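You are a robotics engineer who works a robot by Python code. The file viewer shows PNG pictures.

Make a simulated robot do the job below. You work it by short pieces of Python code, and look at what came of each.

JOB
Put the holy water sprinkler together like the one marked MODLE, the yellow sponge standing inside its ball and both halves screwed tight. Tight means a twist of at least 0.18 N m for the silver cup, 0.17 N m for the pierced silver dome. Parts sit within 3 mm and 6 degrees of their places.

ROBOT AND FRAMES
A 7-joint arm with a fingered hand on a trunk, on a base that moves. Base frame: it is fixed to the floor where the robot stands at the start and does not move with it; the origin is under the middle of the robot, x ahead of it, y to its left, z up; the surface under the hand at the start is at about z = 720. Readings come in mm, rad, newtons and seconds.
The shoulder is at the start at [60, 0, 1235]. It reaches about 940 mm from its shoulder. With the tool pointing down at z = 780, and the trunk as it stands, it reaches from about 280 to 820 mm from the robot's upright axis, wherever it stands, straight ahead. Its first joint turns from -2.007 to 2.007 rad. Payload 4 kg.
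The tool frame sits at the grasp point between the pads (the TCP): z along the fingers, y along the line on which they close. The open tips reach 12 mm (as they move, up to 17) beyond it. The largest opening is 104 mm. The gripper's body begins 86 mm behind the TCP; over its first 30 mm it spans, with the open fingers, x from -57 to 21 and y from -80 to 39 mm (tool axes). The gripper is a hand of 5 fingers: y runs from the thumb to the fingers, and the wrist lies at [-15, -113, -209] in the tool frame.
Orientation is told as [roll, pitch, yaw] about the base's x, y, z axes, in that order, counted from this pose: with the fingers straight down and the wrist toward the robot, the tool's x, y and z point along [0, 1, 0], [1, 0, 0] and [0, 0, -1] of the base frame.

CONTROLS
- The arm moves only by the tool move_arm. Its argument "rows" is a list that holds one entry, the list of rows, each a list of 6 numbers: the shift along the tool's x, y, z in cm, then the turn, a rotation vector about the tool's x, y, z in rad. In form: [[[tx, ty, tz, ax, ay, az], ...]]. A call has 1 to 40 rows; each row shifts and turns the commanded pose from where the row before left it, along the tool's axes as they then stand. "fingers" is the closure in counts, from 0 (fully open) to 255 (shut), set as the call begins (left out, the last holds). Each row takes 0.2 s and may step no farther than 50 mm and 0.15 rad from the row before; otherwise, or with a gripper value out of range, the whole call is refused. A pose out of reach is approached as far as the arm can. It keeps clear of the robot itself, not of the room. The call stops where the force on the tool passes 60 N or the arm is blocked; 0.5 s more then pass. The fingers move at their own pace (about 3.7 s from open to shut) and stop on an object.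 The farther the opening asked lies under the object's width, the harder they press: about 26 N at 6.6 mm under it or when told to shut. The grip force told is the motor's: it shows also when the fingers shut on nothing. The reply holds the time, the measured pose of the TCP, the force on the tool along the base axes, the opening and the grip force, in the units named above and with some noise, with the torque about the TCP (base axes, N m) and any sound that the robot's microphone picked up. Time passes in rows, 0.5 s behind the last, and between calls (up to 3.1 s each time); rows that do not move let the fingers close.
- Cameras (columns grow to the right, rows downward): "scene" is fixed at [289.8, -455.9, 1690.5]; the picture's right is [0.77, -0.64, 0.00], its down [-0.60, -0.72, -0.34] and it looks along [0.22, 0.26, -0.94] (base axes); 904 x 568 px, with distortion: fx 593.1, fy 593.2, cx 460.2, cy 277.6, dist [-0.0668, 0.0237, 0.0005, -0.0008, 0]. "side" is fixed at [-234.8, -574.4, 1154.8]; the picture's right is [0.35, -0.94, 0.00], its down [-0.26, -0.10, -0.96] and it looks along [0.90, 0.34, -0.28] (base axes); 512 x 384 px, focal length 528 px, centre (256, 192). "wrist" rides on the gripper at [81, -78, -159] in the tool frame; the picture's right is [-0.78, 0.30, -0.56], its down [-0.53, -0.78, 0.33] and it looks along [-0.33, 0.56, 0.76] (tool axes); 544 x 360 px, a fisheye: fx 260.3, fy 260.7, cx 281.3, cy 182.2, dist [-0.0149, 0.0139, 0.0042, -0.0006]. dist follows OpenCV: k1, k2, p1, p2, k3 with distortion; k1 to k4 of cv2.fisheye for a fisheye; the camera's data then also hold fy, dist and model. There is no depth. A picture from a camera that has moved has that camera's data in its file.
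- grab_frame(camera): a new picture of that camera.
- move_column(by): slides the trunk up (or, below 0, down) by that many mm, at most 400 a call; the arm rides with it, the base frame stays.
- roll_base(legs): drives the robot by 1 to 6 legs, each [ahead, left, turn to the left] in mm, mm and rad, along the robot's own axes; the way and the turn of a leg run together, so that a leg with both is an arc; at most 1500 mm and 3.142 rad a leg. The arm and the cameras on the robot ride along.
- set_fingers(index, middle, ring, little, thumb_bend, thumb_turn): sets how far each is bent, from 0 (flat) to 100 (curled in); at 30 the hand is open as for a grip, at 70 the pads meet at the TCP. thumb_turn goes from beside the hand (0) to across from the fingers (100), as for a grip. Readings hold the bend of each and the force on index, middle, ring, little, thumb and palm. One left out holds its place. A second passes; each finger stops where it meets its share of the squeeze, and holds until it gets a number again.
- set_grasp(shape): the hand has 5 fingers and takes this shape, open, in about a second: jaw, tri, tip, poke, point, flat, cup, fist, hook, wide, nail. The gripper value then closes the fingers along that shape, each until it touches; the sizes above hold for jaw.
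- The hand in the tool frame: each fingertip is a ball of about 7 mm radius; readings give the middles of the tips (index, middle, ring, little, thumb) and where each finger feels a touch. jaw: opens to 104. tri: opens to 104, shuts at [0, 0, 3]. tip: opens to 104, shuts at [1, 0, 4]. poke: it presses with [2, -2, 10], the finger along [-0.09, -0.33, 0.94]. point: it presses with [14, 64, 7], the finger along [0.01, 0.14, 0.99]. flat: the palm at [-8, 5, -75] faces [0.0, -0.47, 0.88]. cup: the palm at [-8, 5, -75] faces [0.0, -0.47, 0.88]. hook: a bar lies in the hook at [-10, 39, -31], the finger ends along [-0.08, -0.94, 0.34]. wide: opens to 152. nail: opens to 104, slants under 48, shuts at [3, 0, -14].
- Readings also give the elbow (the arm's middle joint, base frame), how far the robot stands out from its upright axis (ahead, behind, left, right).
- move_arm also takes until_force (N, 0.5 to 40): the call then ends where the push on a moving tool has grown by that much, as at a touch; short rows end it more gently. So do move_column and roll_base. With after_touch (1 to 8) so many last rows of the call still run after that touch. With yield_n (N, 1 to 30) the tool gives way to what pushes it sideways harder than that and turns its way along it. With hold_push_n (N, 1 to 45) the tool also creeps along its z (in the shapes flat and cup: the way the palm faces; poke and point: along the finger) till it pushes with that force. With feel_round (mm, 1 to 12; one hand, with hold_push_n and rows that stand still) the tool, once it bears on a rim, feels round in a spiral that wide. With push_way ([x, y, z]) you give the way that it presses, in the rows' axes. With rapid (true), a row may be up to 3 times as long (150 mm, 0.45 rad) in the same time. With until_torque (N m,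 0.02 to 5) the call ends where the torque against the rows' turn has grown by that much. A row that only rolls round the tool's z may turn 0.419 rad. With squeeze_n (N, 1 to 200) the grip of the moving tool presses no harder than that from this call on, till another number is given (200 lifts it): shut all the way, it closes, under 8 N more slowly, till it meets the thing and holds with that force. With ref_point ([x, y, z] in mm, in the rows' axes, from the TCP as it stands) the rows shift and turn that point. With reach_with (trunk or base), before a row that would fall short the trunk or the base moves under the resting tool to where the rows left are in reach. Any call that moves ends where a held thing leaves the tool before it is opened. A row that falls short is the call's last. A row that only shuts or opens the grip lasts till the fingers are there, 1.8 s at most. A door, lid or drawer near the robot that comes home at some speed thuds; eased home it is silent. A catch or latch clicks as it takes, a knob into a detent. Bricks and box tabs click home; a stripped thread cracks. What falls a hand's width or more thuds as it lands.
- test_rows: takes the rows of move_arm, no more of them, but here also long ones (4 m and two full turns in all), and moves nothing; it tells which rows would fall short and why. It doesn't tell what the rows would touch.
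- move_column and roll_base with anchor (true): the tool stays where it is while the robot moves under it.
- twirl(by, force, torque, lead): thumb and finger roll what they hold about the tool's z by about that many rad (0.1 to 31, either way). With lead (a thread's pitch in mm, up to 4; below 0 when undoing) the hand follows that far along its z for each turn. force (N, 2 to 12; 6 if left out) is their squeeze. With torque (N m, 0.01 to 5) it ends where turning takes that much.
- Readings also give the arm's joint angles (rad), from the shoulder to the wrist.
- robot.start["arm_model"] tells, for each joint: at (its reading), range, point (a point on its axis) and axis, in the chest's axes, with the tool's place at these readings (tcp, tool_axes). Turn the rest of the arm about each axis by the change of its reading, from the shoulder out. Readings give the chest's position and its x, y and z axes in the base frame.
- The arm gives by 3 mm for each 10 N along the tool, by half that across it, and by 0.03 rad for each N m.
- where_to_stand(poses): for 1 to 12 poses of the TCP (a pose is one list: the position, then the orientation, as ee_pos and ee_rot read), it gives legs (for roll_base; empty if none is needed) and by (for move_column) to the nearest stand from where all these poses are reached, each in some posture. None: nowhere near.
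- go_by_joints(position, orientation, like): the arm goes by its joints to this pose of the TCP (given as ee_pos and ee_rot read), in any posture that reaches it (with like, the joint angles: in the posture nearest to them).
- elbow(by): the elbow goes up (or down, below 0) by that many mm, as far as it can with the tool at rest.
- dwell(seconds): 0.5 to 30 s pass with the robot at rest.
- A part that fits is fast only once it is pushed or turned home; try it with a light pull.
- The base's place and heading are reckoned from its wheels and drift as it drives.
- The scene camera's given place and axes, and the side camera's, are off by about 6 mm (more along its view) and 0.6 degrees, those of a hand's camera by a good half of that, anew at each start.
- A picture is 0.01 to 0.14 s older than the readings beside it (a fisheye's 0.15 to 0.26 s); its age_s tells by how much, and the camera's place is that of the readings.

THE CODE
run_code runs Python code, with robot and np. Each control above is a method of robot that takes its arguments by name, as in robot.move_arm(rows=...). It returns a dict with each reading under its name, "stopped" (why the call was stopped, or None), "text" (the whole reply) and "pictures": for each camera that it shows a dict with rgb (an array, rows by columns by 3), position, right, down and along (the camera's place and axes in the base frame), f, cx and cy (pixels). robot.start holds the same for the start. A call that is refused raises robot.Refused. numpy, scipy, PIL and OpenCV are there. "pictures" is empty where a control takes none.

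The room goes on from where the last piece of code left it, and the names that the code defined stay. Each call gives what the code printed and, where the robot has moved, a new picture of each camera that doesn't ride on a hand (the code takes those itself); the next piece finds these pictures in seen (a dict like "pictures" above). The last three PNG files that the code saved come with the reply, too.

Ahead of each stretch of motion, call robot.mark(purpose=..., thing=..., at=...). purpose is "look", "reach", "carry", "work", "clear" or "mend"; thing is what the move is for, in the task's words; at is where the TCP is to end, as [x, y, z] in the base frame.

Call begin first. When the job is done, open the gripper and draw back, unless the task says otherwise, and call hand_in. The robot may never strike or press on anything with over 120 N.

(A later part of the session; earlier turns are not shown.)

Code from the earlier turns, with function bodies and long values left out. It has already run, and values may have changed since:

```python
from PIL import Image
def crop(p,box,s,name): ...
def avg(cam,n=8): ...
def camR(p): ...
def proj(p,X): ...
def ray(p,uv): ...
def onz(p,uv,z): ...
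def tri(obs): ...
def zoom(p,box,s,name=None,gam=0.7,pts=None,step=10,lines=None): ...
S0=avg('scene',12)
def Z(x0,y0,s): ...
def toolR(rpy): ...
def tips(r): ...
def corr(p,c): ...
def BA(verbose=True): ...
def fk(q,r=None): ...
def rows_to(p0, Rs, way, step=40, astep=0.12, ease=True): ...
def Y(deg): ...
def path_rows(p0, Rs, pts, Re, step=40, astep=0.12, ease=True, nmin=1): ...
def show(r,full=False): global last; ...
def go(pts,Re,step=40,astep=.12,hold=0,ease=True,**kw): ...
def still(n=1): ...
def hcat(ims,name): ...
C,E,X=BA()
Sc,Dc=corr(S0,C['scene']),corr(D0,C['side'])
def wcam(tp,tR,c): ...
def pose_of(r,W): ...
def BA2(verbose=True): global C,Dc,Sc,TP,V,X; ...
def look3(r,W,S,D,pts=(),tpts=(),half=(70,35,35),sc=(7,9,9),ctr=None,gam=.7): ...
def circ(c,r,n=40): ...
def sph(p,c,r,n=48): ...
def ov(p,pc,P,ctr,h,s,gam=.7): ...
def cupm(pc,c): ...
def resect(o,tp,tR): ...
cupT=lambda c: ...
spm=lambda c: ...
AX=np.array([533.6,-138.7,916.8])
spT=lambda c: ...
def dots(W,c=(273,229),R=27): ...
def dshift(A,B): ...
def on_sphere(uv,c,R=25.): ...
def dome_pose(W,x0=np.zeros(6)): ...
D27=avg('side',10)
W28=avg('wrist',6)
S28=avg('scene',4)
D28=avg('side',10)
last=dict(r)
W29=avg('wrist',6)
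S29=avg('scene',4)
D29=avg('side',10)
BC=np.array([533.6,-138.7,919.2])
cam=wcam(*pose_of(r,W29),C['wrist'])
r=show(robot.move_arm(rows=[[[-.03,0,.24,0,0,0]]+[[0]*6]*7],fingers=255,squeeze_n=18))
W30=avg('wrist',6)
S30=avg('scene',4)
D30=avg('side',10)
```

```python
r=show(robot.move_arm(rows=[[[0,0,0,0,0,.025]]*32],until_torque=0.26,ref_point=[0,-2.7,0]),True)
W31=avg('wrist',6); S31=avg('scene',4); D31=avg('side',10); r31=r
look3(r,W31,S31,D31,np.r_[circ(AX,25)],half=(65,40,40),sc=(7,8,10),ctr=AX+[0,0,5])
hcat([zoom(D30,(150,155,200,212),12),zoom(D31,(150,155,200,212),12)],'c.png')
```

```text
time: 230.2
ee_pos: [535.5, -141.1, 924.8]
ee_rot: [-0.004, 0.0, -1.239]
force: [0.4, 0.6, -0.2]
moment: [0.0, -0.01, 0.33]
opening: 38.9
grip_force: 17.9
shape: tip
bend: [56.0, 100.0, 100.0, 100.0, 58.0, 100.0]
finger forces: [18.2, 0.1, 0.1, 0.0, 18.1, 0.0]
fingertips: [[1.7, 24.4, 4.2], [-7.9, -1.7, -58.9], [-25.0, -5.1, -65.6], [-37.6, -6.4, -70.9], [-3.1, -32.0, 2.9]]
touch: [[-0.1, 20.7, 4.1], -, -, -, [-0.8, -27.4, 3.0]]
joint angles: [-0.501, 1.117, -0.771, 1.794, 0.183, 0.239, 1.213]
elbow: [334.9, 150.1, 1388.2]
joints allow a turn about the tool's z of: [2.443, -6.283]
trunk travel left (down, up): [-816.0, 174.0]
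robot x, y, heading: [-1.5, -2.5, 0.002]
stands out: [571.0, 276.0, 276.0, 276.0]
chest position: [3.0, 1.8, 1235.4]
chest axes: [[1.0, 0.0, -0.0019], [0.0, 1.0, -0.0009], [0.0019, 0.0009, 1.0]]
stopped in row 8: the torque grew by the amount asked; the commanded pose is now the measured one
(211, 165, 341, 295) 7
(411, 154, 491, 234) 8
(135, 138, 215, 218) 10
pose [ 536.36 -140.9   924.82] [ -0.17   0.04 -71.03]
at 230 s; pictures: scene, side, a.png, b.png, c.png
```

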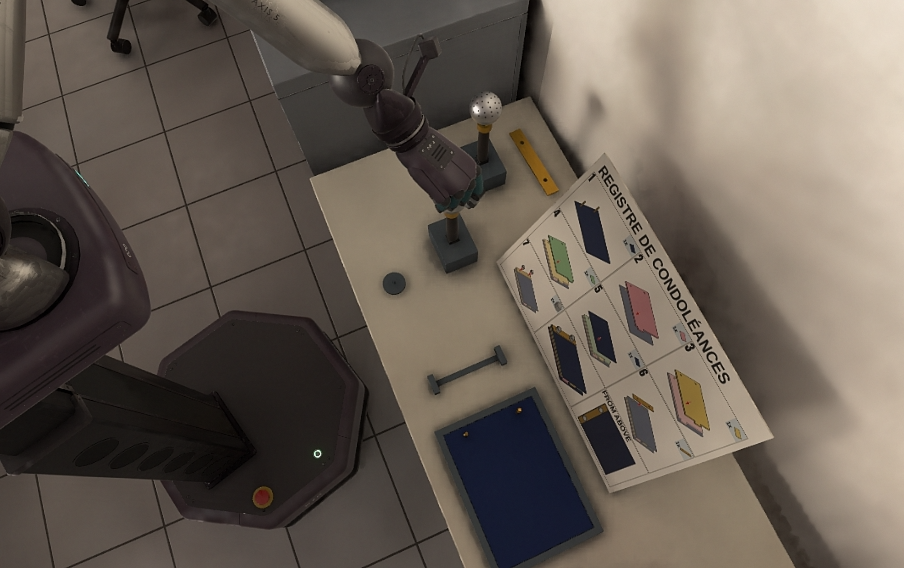

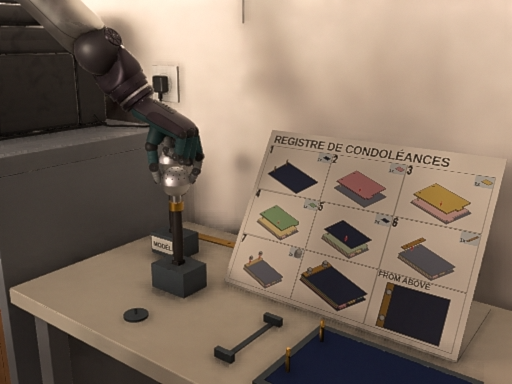

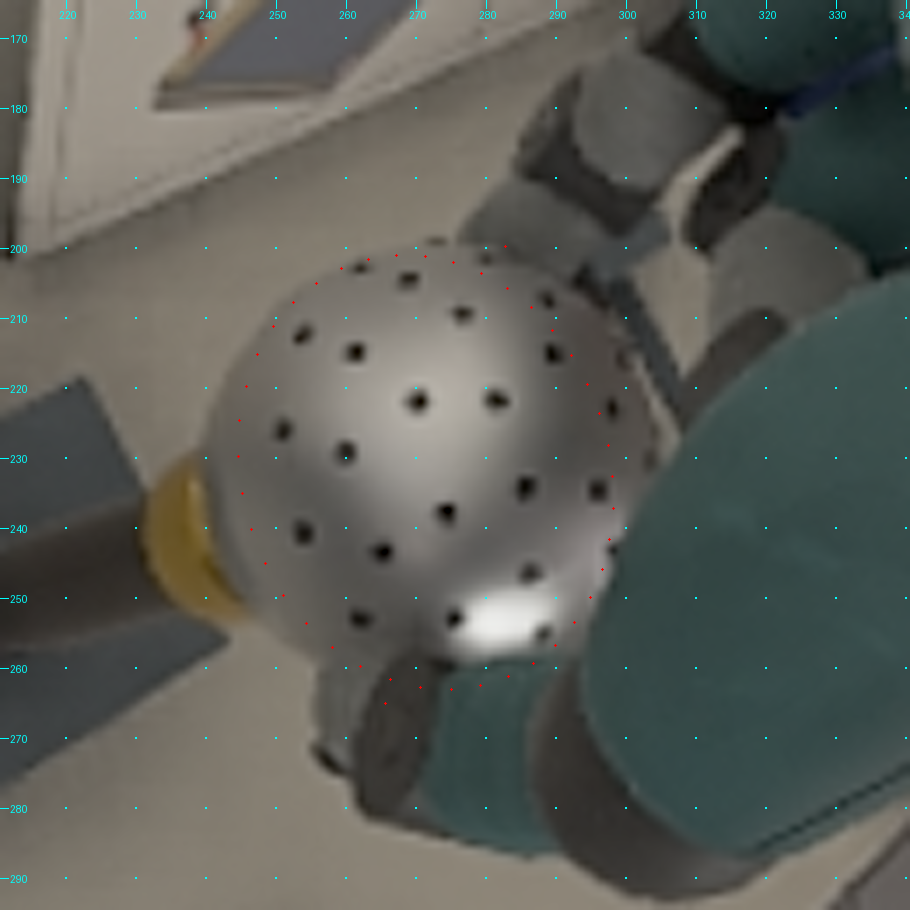

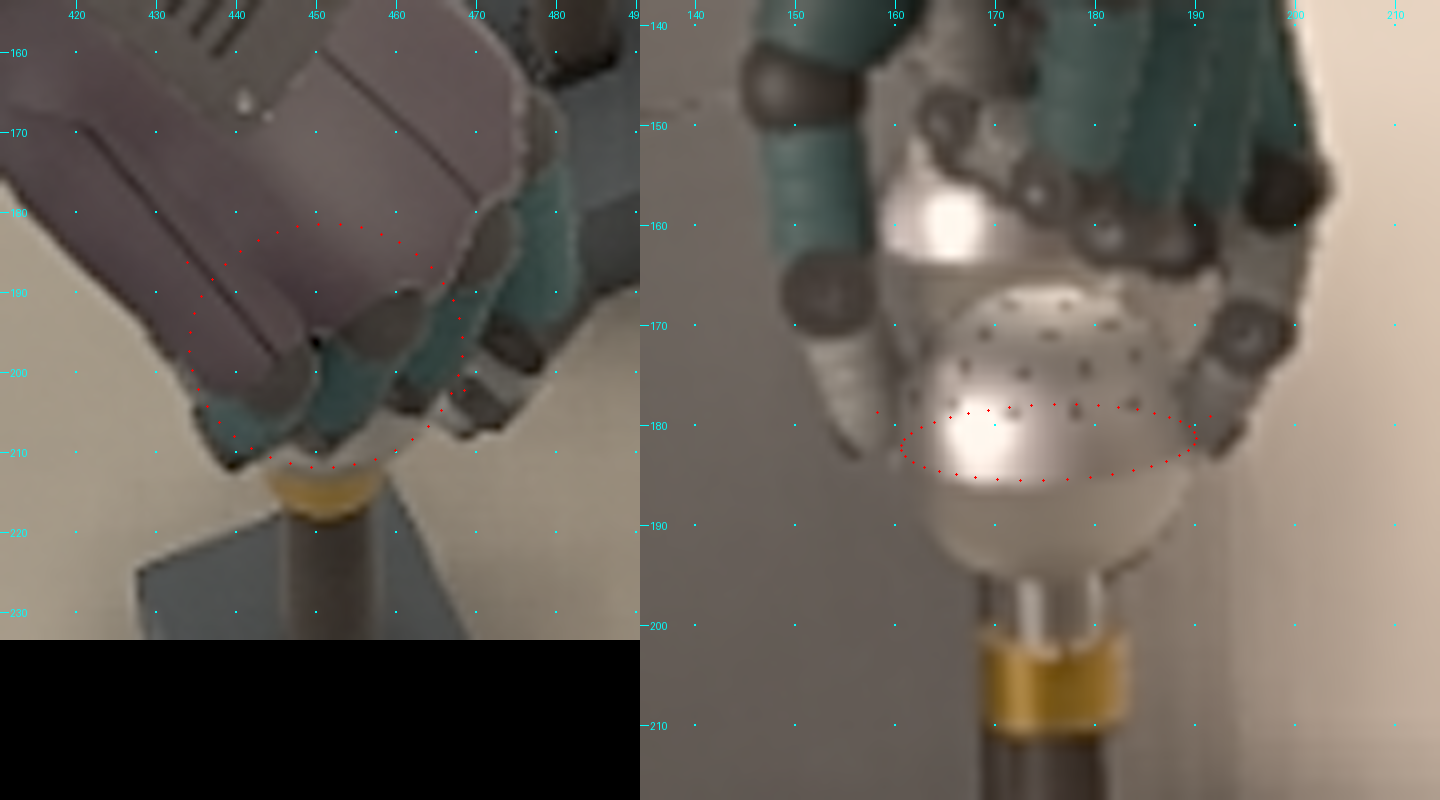

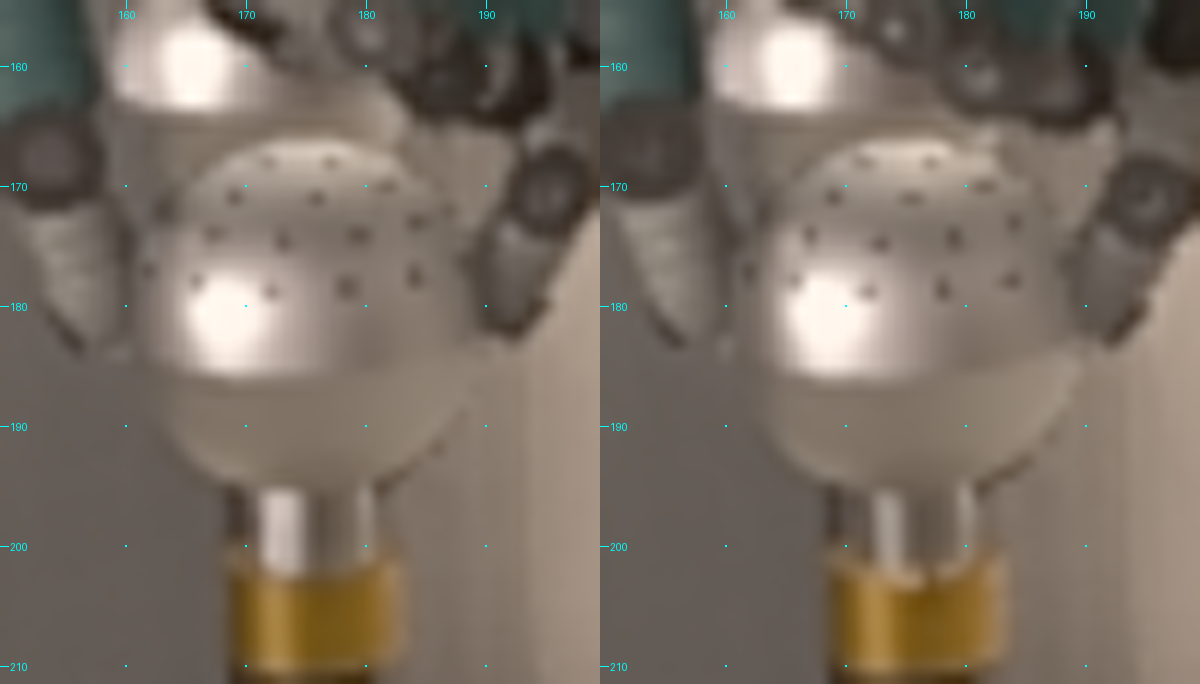

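```python
r=show(robot.move_arm(rows=[[[0]*6,[0,0,-.002,0,0,0],[0,0,-.002,0,0,0],[0,0,-.11,0,0,0],[0,0,-.11,0,0,0]]],fingers=122))
r=show(robot.move_arm(rows=[[[0]*6]],fingers=255,squeeze_n=18))
W32=avg('wrist',6); S32=avg('scene',4); D32=avg('side',10); r32=r
hcat([zoom(D31,(150,155,200,212),12),zoom(D32,(150,155,200,212),12)],'c.png')
```

```text
time: 232.2
ee_pos: [536.1, -141.0, 928.4]
ee_rot: [-0.003, 0.001, -1.251]
force: [-0.8, 0.3, 0.4]
moment: [0.0, -0.01, -0.01]
opening: 55.5
grip_force: 0.1
bend: [48.0, 93.0, 95.0, 96.0, 49.0, 100.0]
finger forces: [0.0, 0.0, 0.0, 0.0, 0.2, 0.0]
fingertips: [[0.0, 34.2, 4.2], [-8.2, -4.0, -47.1], [-25.0, -7.2, -56.3], [-36.2, -7.6, -61.5], [0.2, -35.5, 2.8]]
joint angles: [-0.503, 1.115, -0.775, 1.794, 0.185, 0.248, 1.215]
joints allow a turn about the tool's z of: [2.443, -6.283]
--
time: 233.8
ee_pos: [536.2, -140.8, 928.4]
ee_rot: [-0.003, 0.001, -1.249]
force: [-0.3, -0.3, 0.3]
mean force: [-0.16, 0.09, -0.07]
moment: [0.01, -0.03, 0.07]
opening: 38.2
grip_force: 18.5
bend: [56.0, 97.0, 99.0, 100.0, 55.0, 100.0]
finger forces: [17.6, 0.0, 0.0, 0.0, 17.6, 0.0]
fingertips: [[-1.4, 24.0, 4.2], [-7.8, -3.3, -54.7], [-24.0, -7.3, -60.3], [-36.7, -8.2, -67.0], [-1.0, -33.3, 3.3]]
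touch: [[-0.9, 20.3, 4.3], -, -, -, [0.1, -27.6, 2.1]]
joint angles: [-0.503, 1.115, -0.775, 1.794, 0.185, 0.246, 1.215]
joints allow a turn about the tool's z of: [2.443, -6.283]
--
at 234 s; pictures: scene, side, c.png
```

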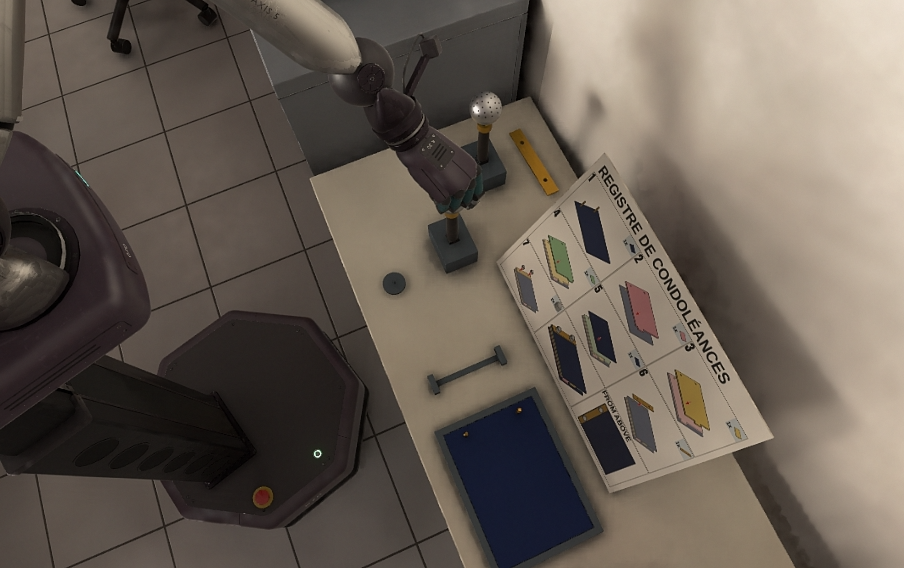

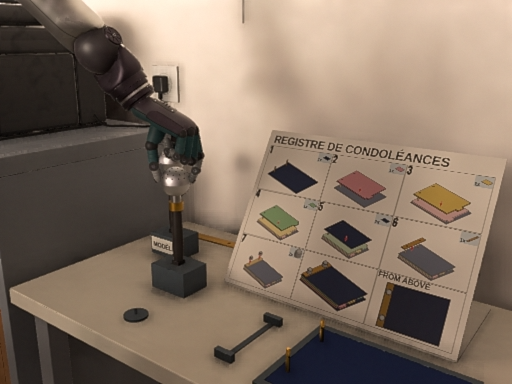

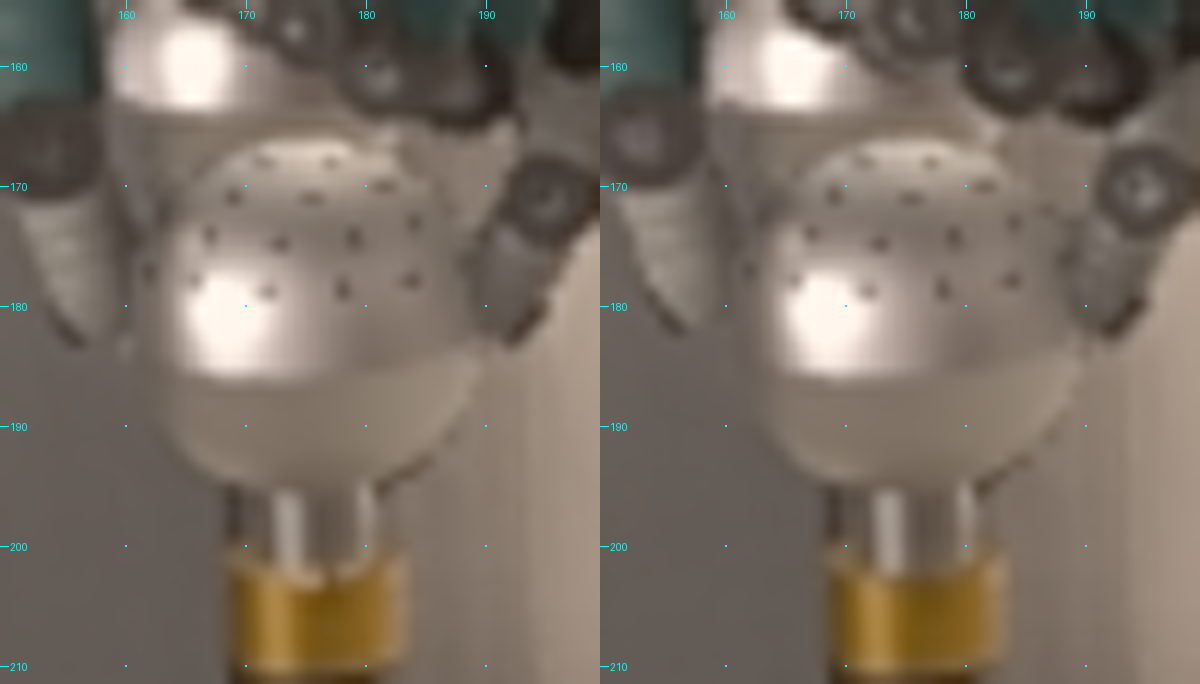

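```python
r=show(robot.move_arm(rows=[[[0,0,0,0,0,.02]]*35],until_torque=0.19,ref_point=[-.6,-3.0,0]),True)
W33=avg('wrist',6); S33=avg('scene',4); D33=avg('side',10); r33=r
hcat([zoom(D32,(150,155,200,212),12),zoom(D33,(150,155,200,212),12)],'c.png')
```

```text
time: 236.0
ee_pos: [536.3, -140.0, 927.6]
ee_rot: [-0.002, -0.001, -1.346]
force: [0.5, 0.1, 1.3]
moment: [0.0, -0.04, 0.26]
opening: 37.3
grip_force: 18.1
shape: tip
bend: [56.0, 100.0, 100.0, 100.0, 53.0, 100.0]
finger forces: [18.9, 0.0, 0.0, 0.0, 18.0, 0.0]
fingertips: [[-1.4, 24.0, 4.2], [-7.7, -2.3, -59.2], [-25.4, -3.8, -65.3], [-36.6, -4.1, -70.8], [-3.8, -32.7, 2.6]]
touch: [[-2.4, 20.1, 2.9], -, -, -, [-2.8, -28.4, 3.0]]
joint angles: [-0.527, 1.143, -0.806, 1.758, 0.222, 0.337, 1.283]
elbow: [336.7, 160.3, 1383.5]
joints allow a turn about the tool's z of: [2.443, -6.283]
trunk travel left (down, up): [-816.0, 174.0]
robot x, y, heading: [-1.5, -2.5, 0.002]
stands out: [569.0, 276.0, 276.0, 276.0]
chest position: [3.1, 1.8, 1235.4]
chest axes: [[1.0, -0.0001, -0.002], [0.0001, 1.0, -0.0009], [0.002, 0.0009, 1.0]]
stopped in row 7: the torque grew by the amount asked; the commanded pose is now the measured one
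at 236 s; pictures: scene, side, c.png
```

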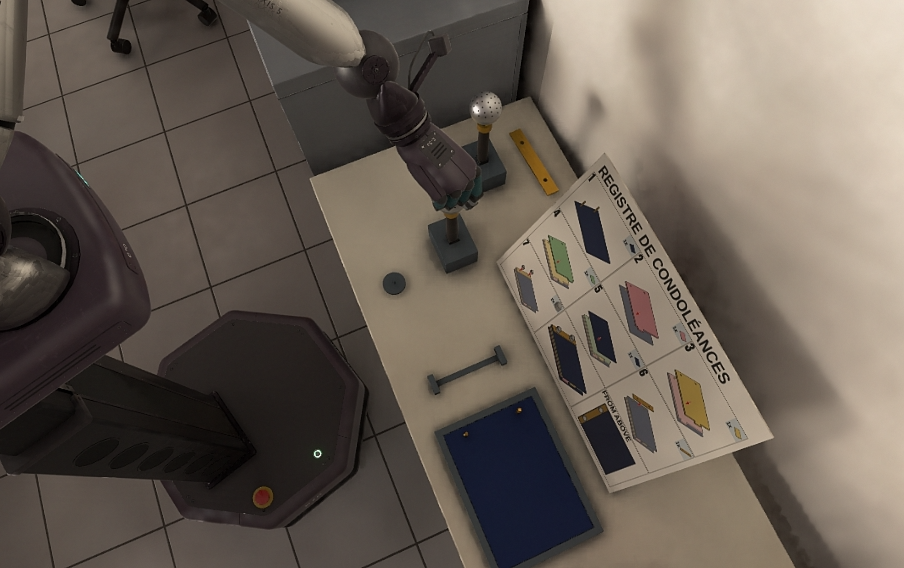

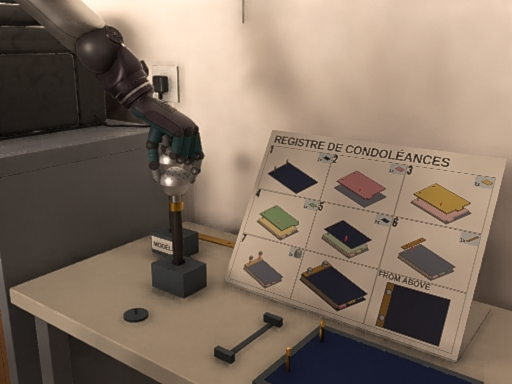

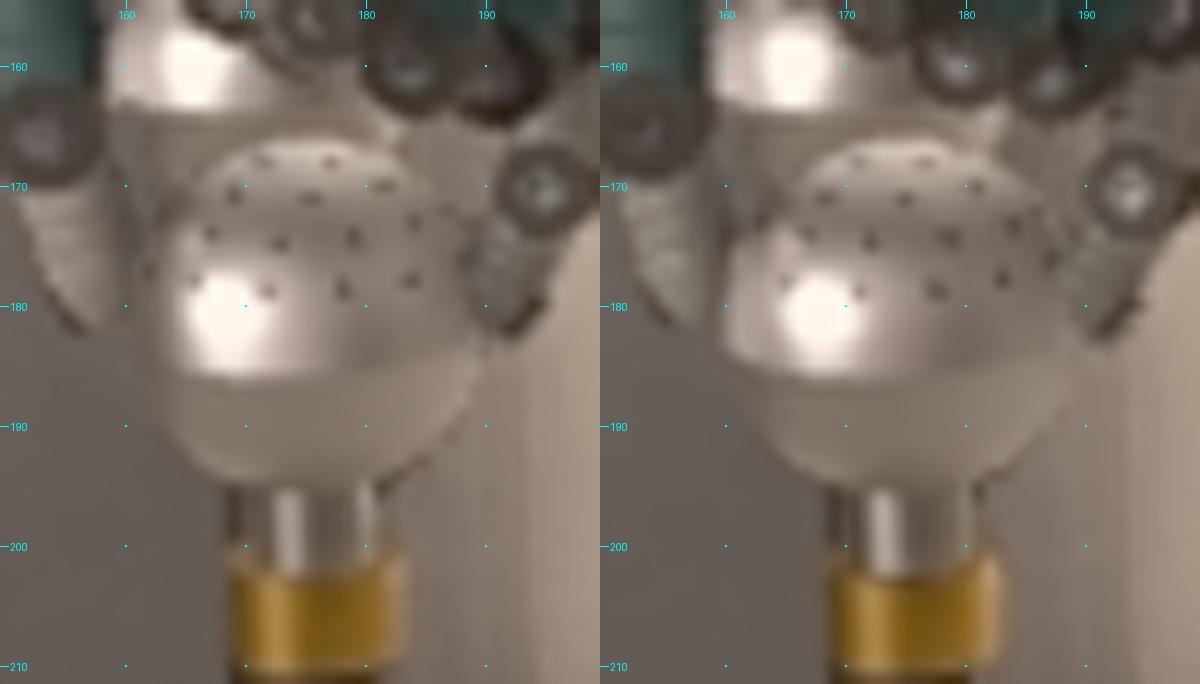

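```python
robot.mark(purpose='clear',thing='holy water sprinkler',at=[420,-110,1030])
r=show(robot.move_arm(rows=[[[0]*6]],fingers=100))
r=go([(536,-140.5,1020),(420,-110,1030)],toolR(r['ee_rot']),step=30,fingers=40,hold=2)
WF=avg('wrist',6); SF=avg('scene',10); DF=avg('side',10)
hcat([zoom(SF,(410,85,565,280),5),zoom(DF,(120,140,230,305),6)],'a.png')
d=np.abs(SF['rgbf']/SF['rgbf'][150:450,400:750].mean()-S0['rgbf']/S0['rgbf'][150:450,400:750].mean()).mean(2)
Image.fromarray(np.clip(d*400,0,255).astype(np.uint8)).crop((300,60,800,568)).resize((1000,1016)).save('b.png')
zoom(WF,(0,0,544,360),2.5,'c.png',step=40)
```

```text
time: 237.4
ee_pos: [536.3, -139.9, 928.0]
ee_rot: [-0.002, -0.001, -1.351]
force: [-1.1, -0.9, 0.3]
mean force: [0.32, -0.29, -0.44]
moment: [-0.01, 0.05, 0.04]
opening: 64.4
grip_force: 0.1
bend: [45.0, 93.0, 97.0, 97.0, 45.0, 100.0]
finger forces: [0.0, 0.0, 0.1, 0.0, 0.1, 0.0]
fingertips: [[-0.6, 38.4, 3.9], [-7.4, -4.8, -47.7], [-24.1, -6.0, -57.9], [-35.8, -8.8, -62.8], [0.2, -40.3, 2.9]]
joint angles: [-0.529, 1.147, -0.81, 1.754, 0.223, 0.346, 1.288]
joints allow a turn about the tool's z of: [2.443, -6.283]
--
time: 239.9
ee_pos: [419.7, -109.9, 1029.2]
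ee_rot: [-0.002, -0.003, -1.351]
force: [-0.9, 0.4, -0.2]
mean force: [-0.18, -0.01, 0.06]
moment: [0.02, 0.0, 0.0]
opening: 87.3
grip_force: 0.0
bend: [36.0, 93.0, 95.0, 96.0, 37.0, 98.0]
finger forces: [0.0, 0.0, 0.1, 0.0, 0.1, 0.0]
fingertips: [[0.2, 51.0, 4.0], [-7.4, -4.8, -47.7], [-24.6, -7.1, -55.2], [-35.7, -8.4, -62.0], [0.0, -50.9, 2.5]]
joint angles: [-0.887, 0.798, -1.07, 2.196, 0.129, 0.347, 1.264]
joints allow a turn about the tool's z of: [2.967, -6.283]
--
at 240 s; pictures: scene, side, a.png, b.png, c.png
```

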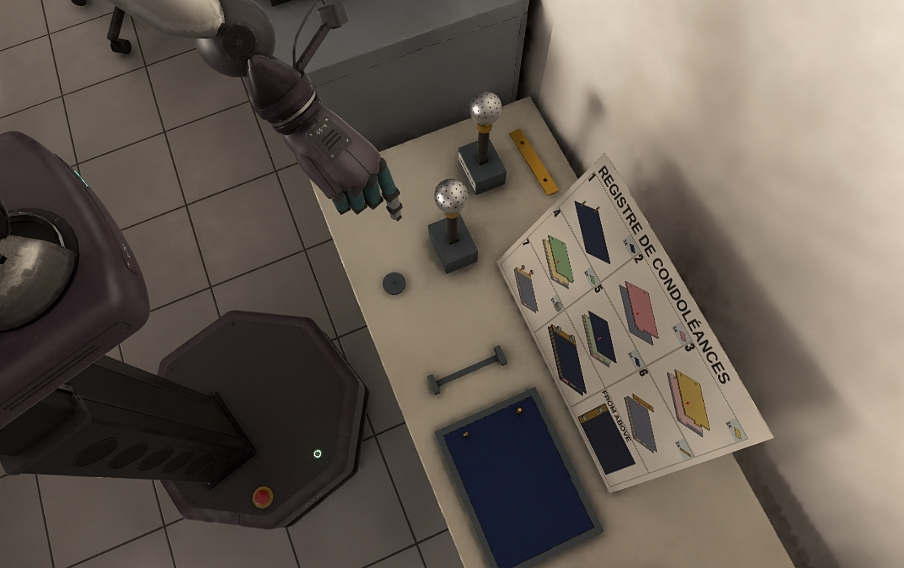

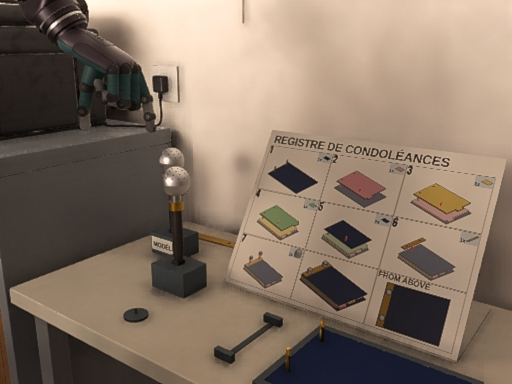

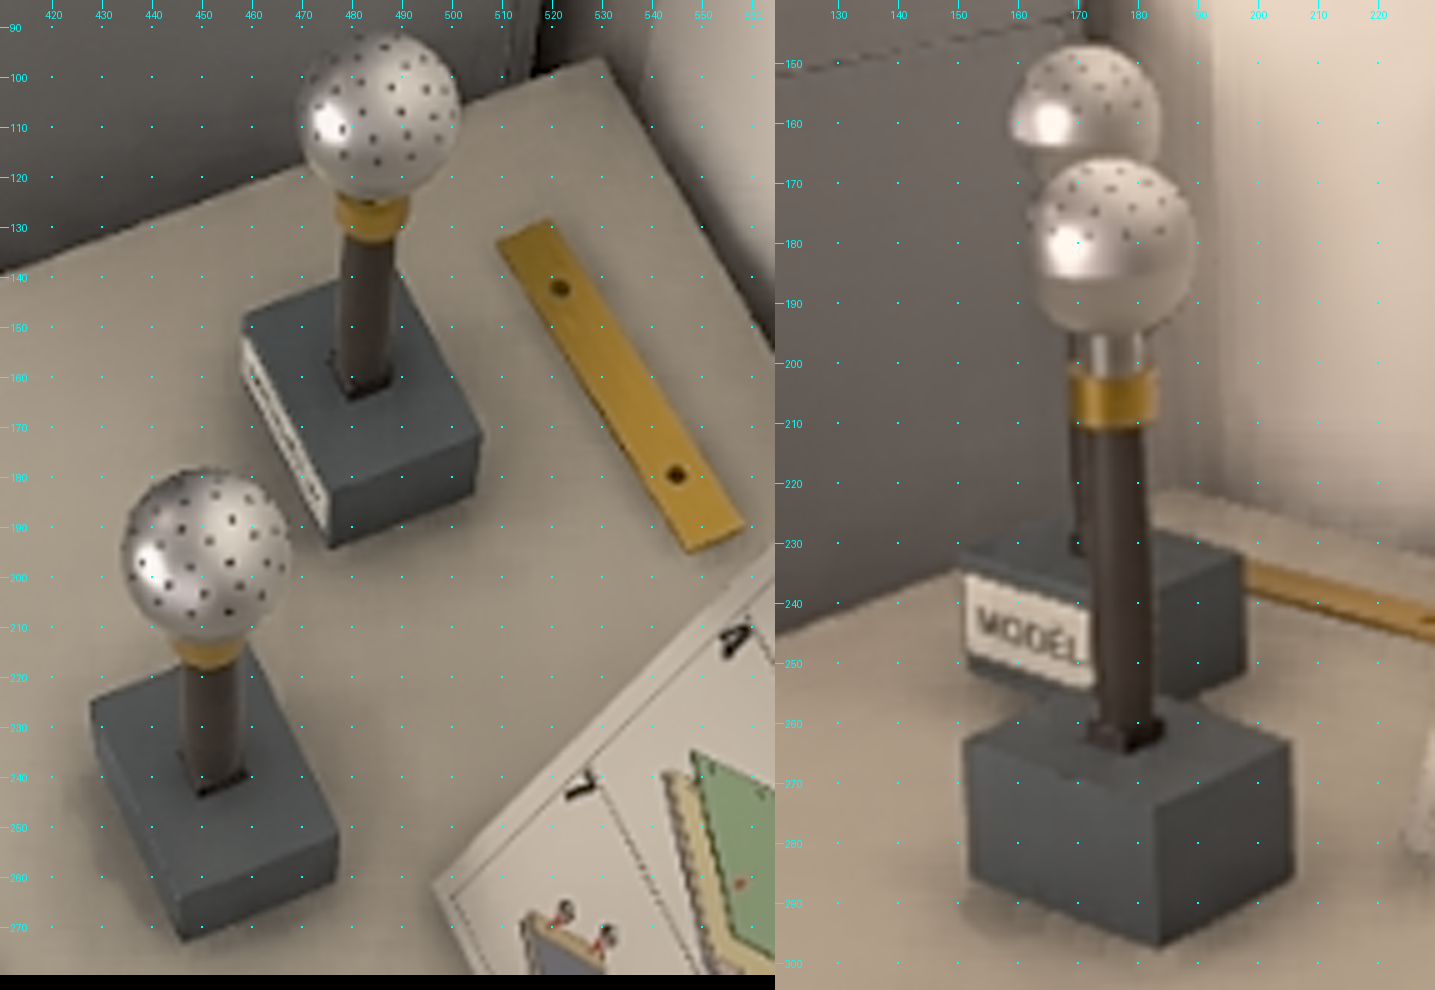

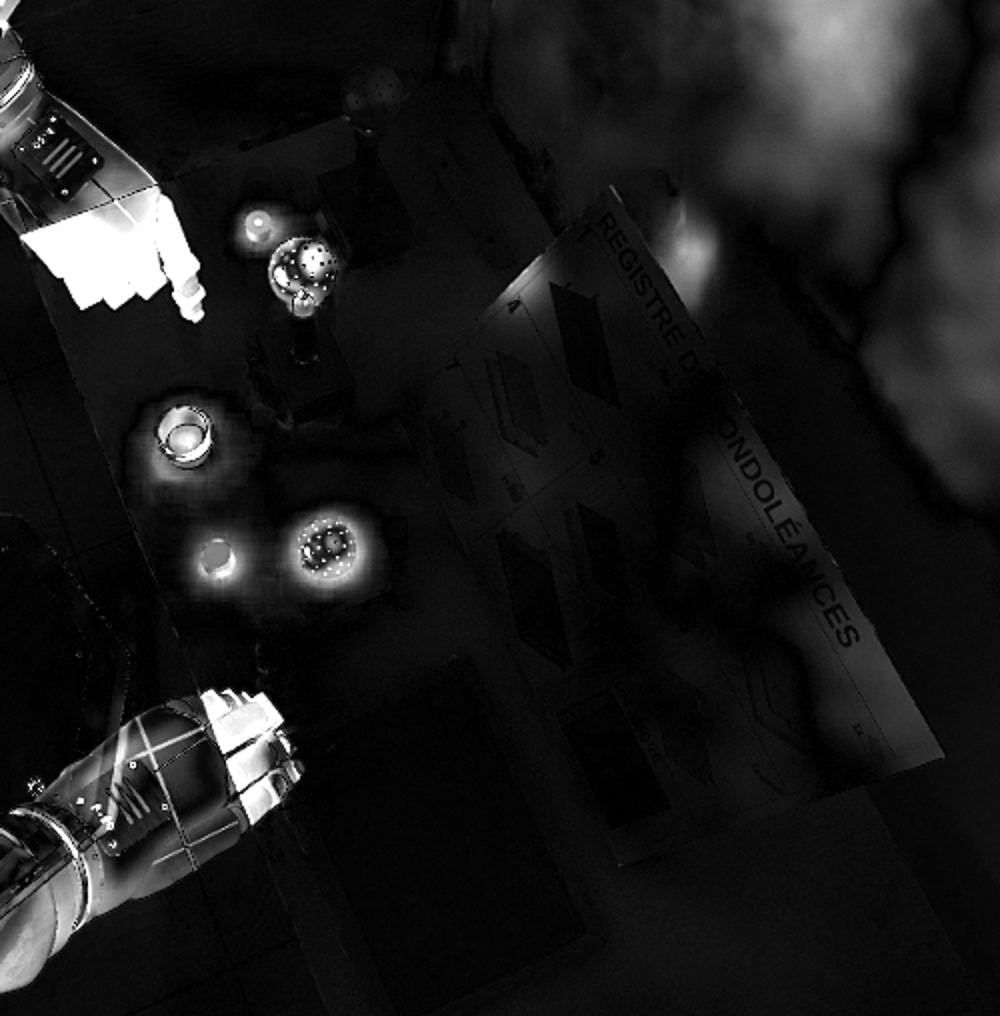

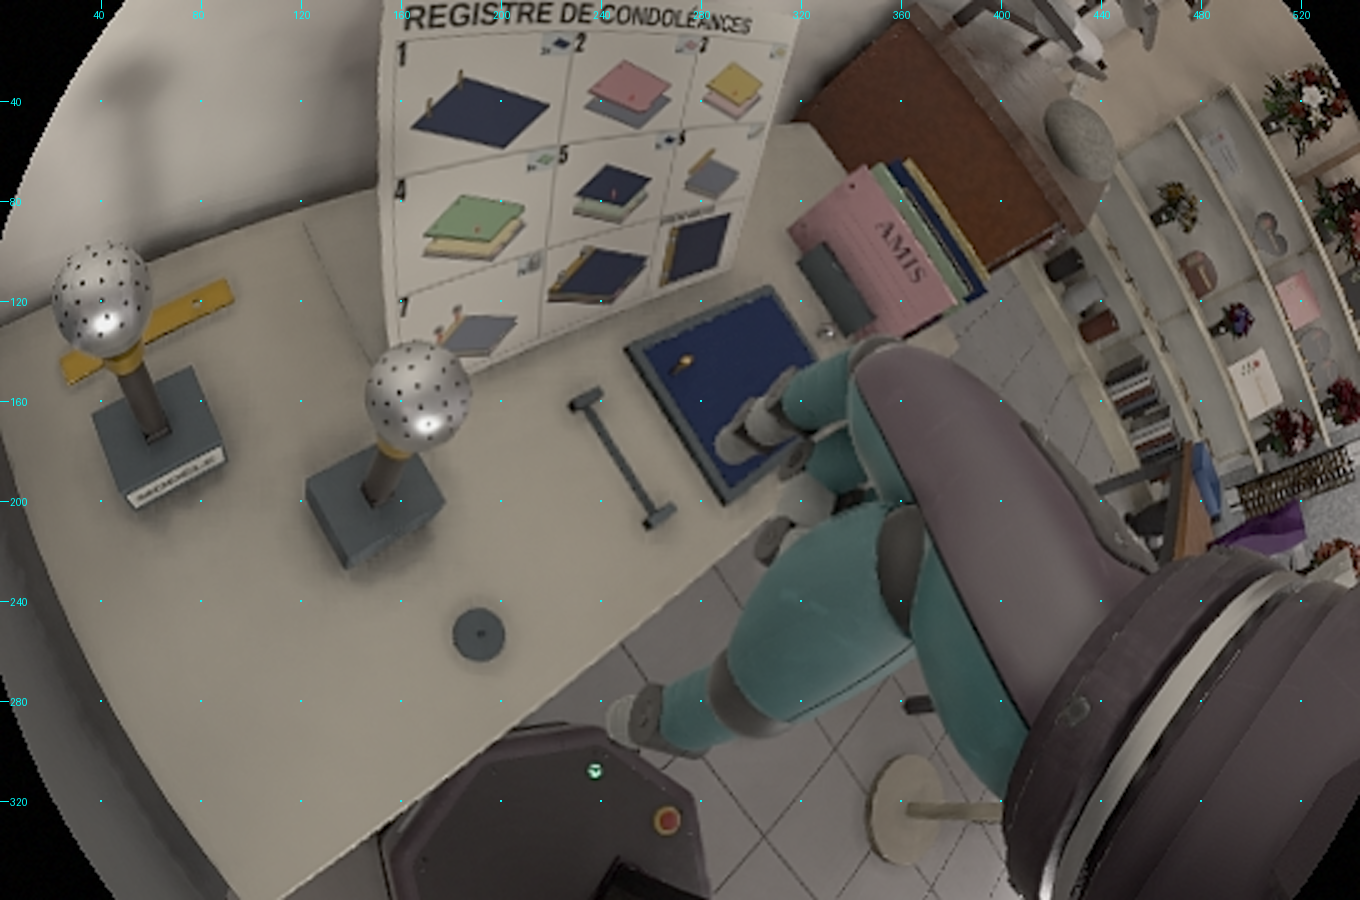

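```python
a=Z(410,85,5); b=Z(120,140,6)
c,e=tri([(Sc,a(207,554)),(Dc,b(1110-775,245))]); print(c,e,'model',X['ball'],'handle axis',X['htop'])
```

```text
[ 533.9  -138.05  919.09] [array([0.2, 0.1]), array([-0.2, -0. ])] model [671.46 -53.16 919.23] handle axis [ 533.68 -138.42  868.24]
at 240 s; pictures: none, as the robot has not moved
```

Request:
hand_in()

```text
Handed in.
```

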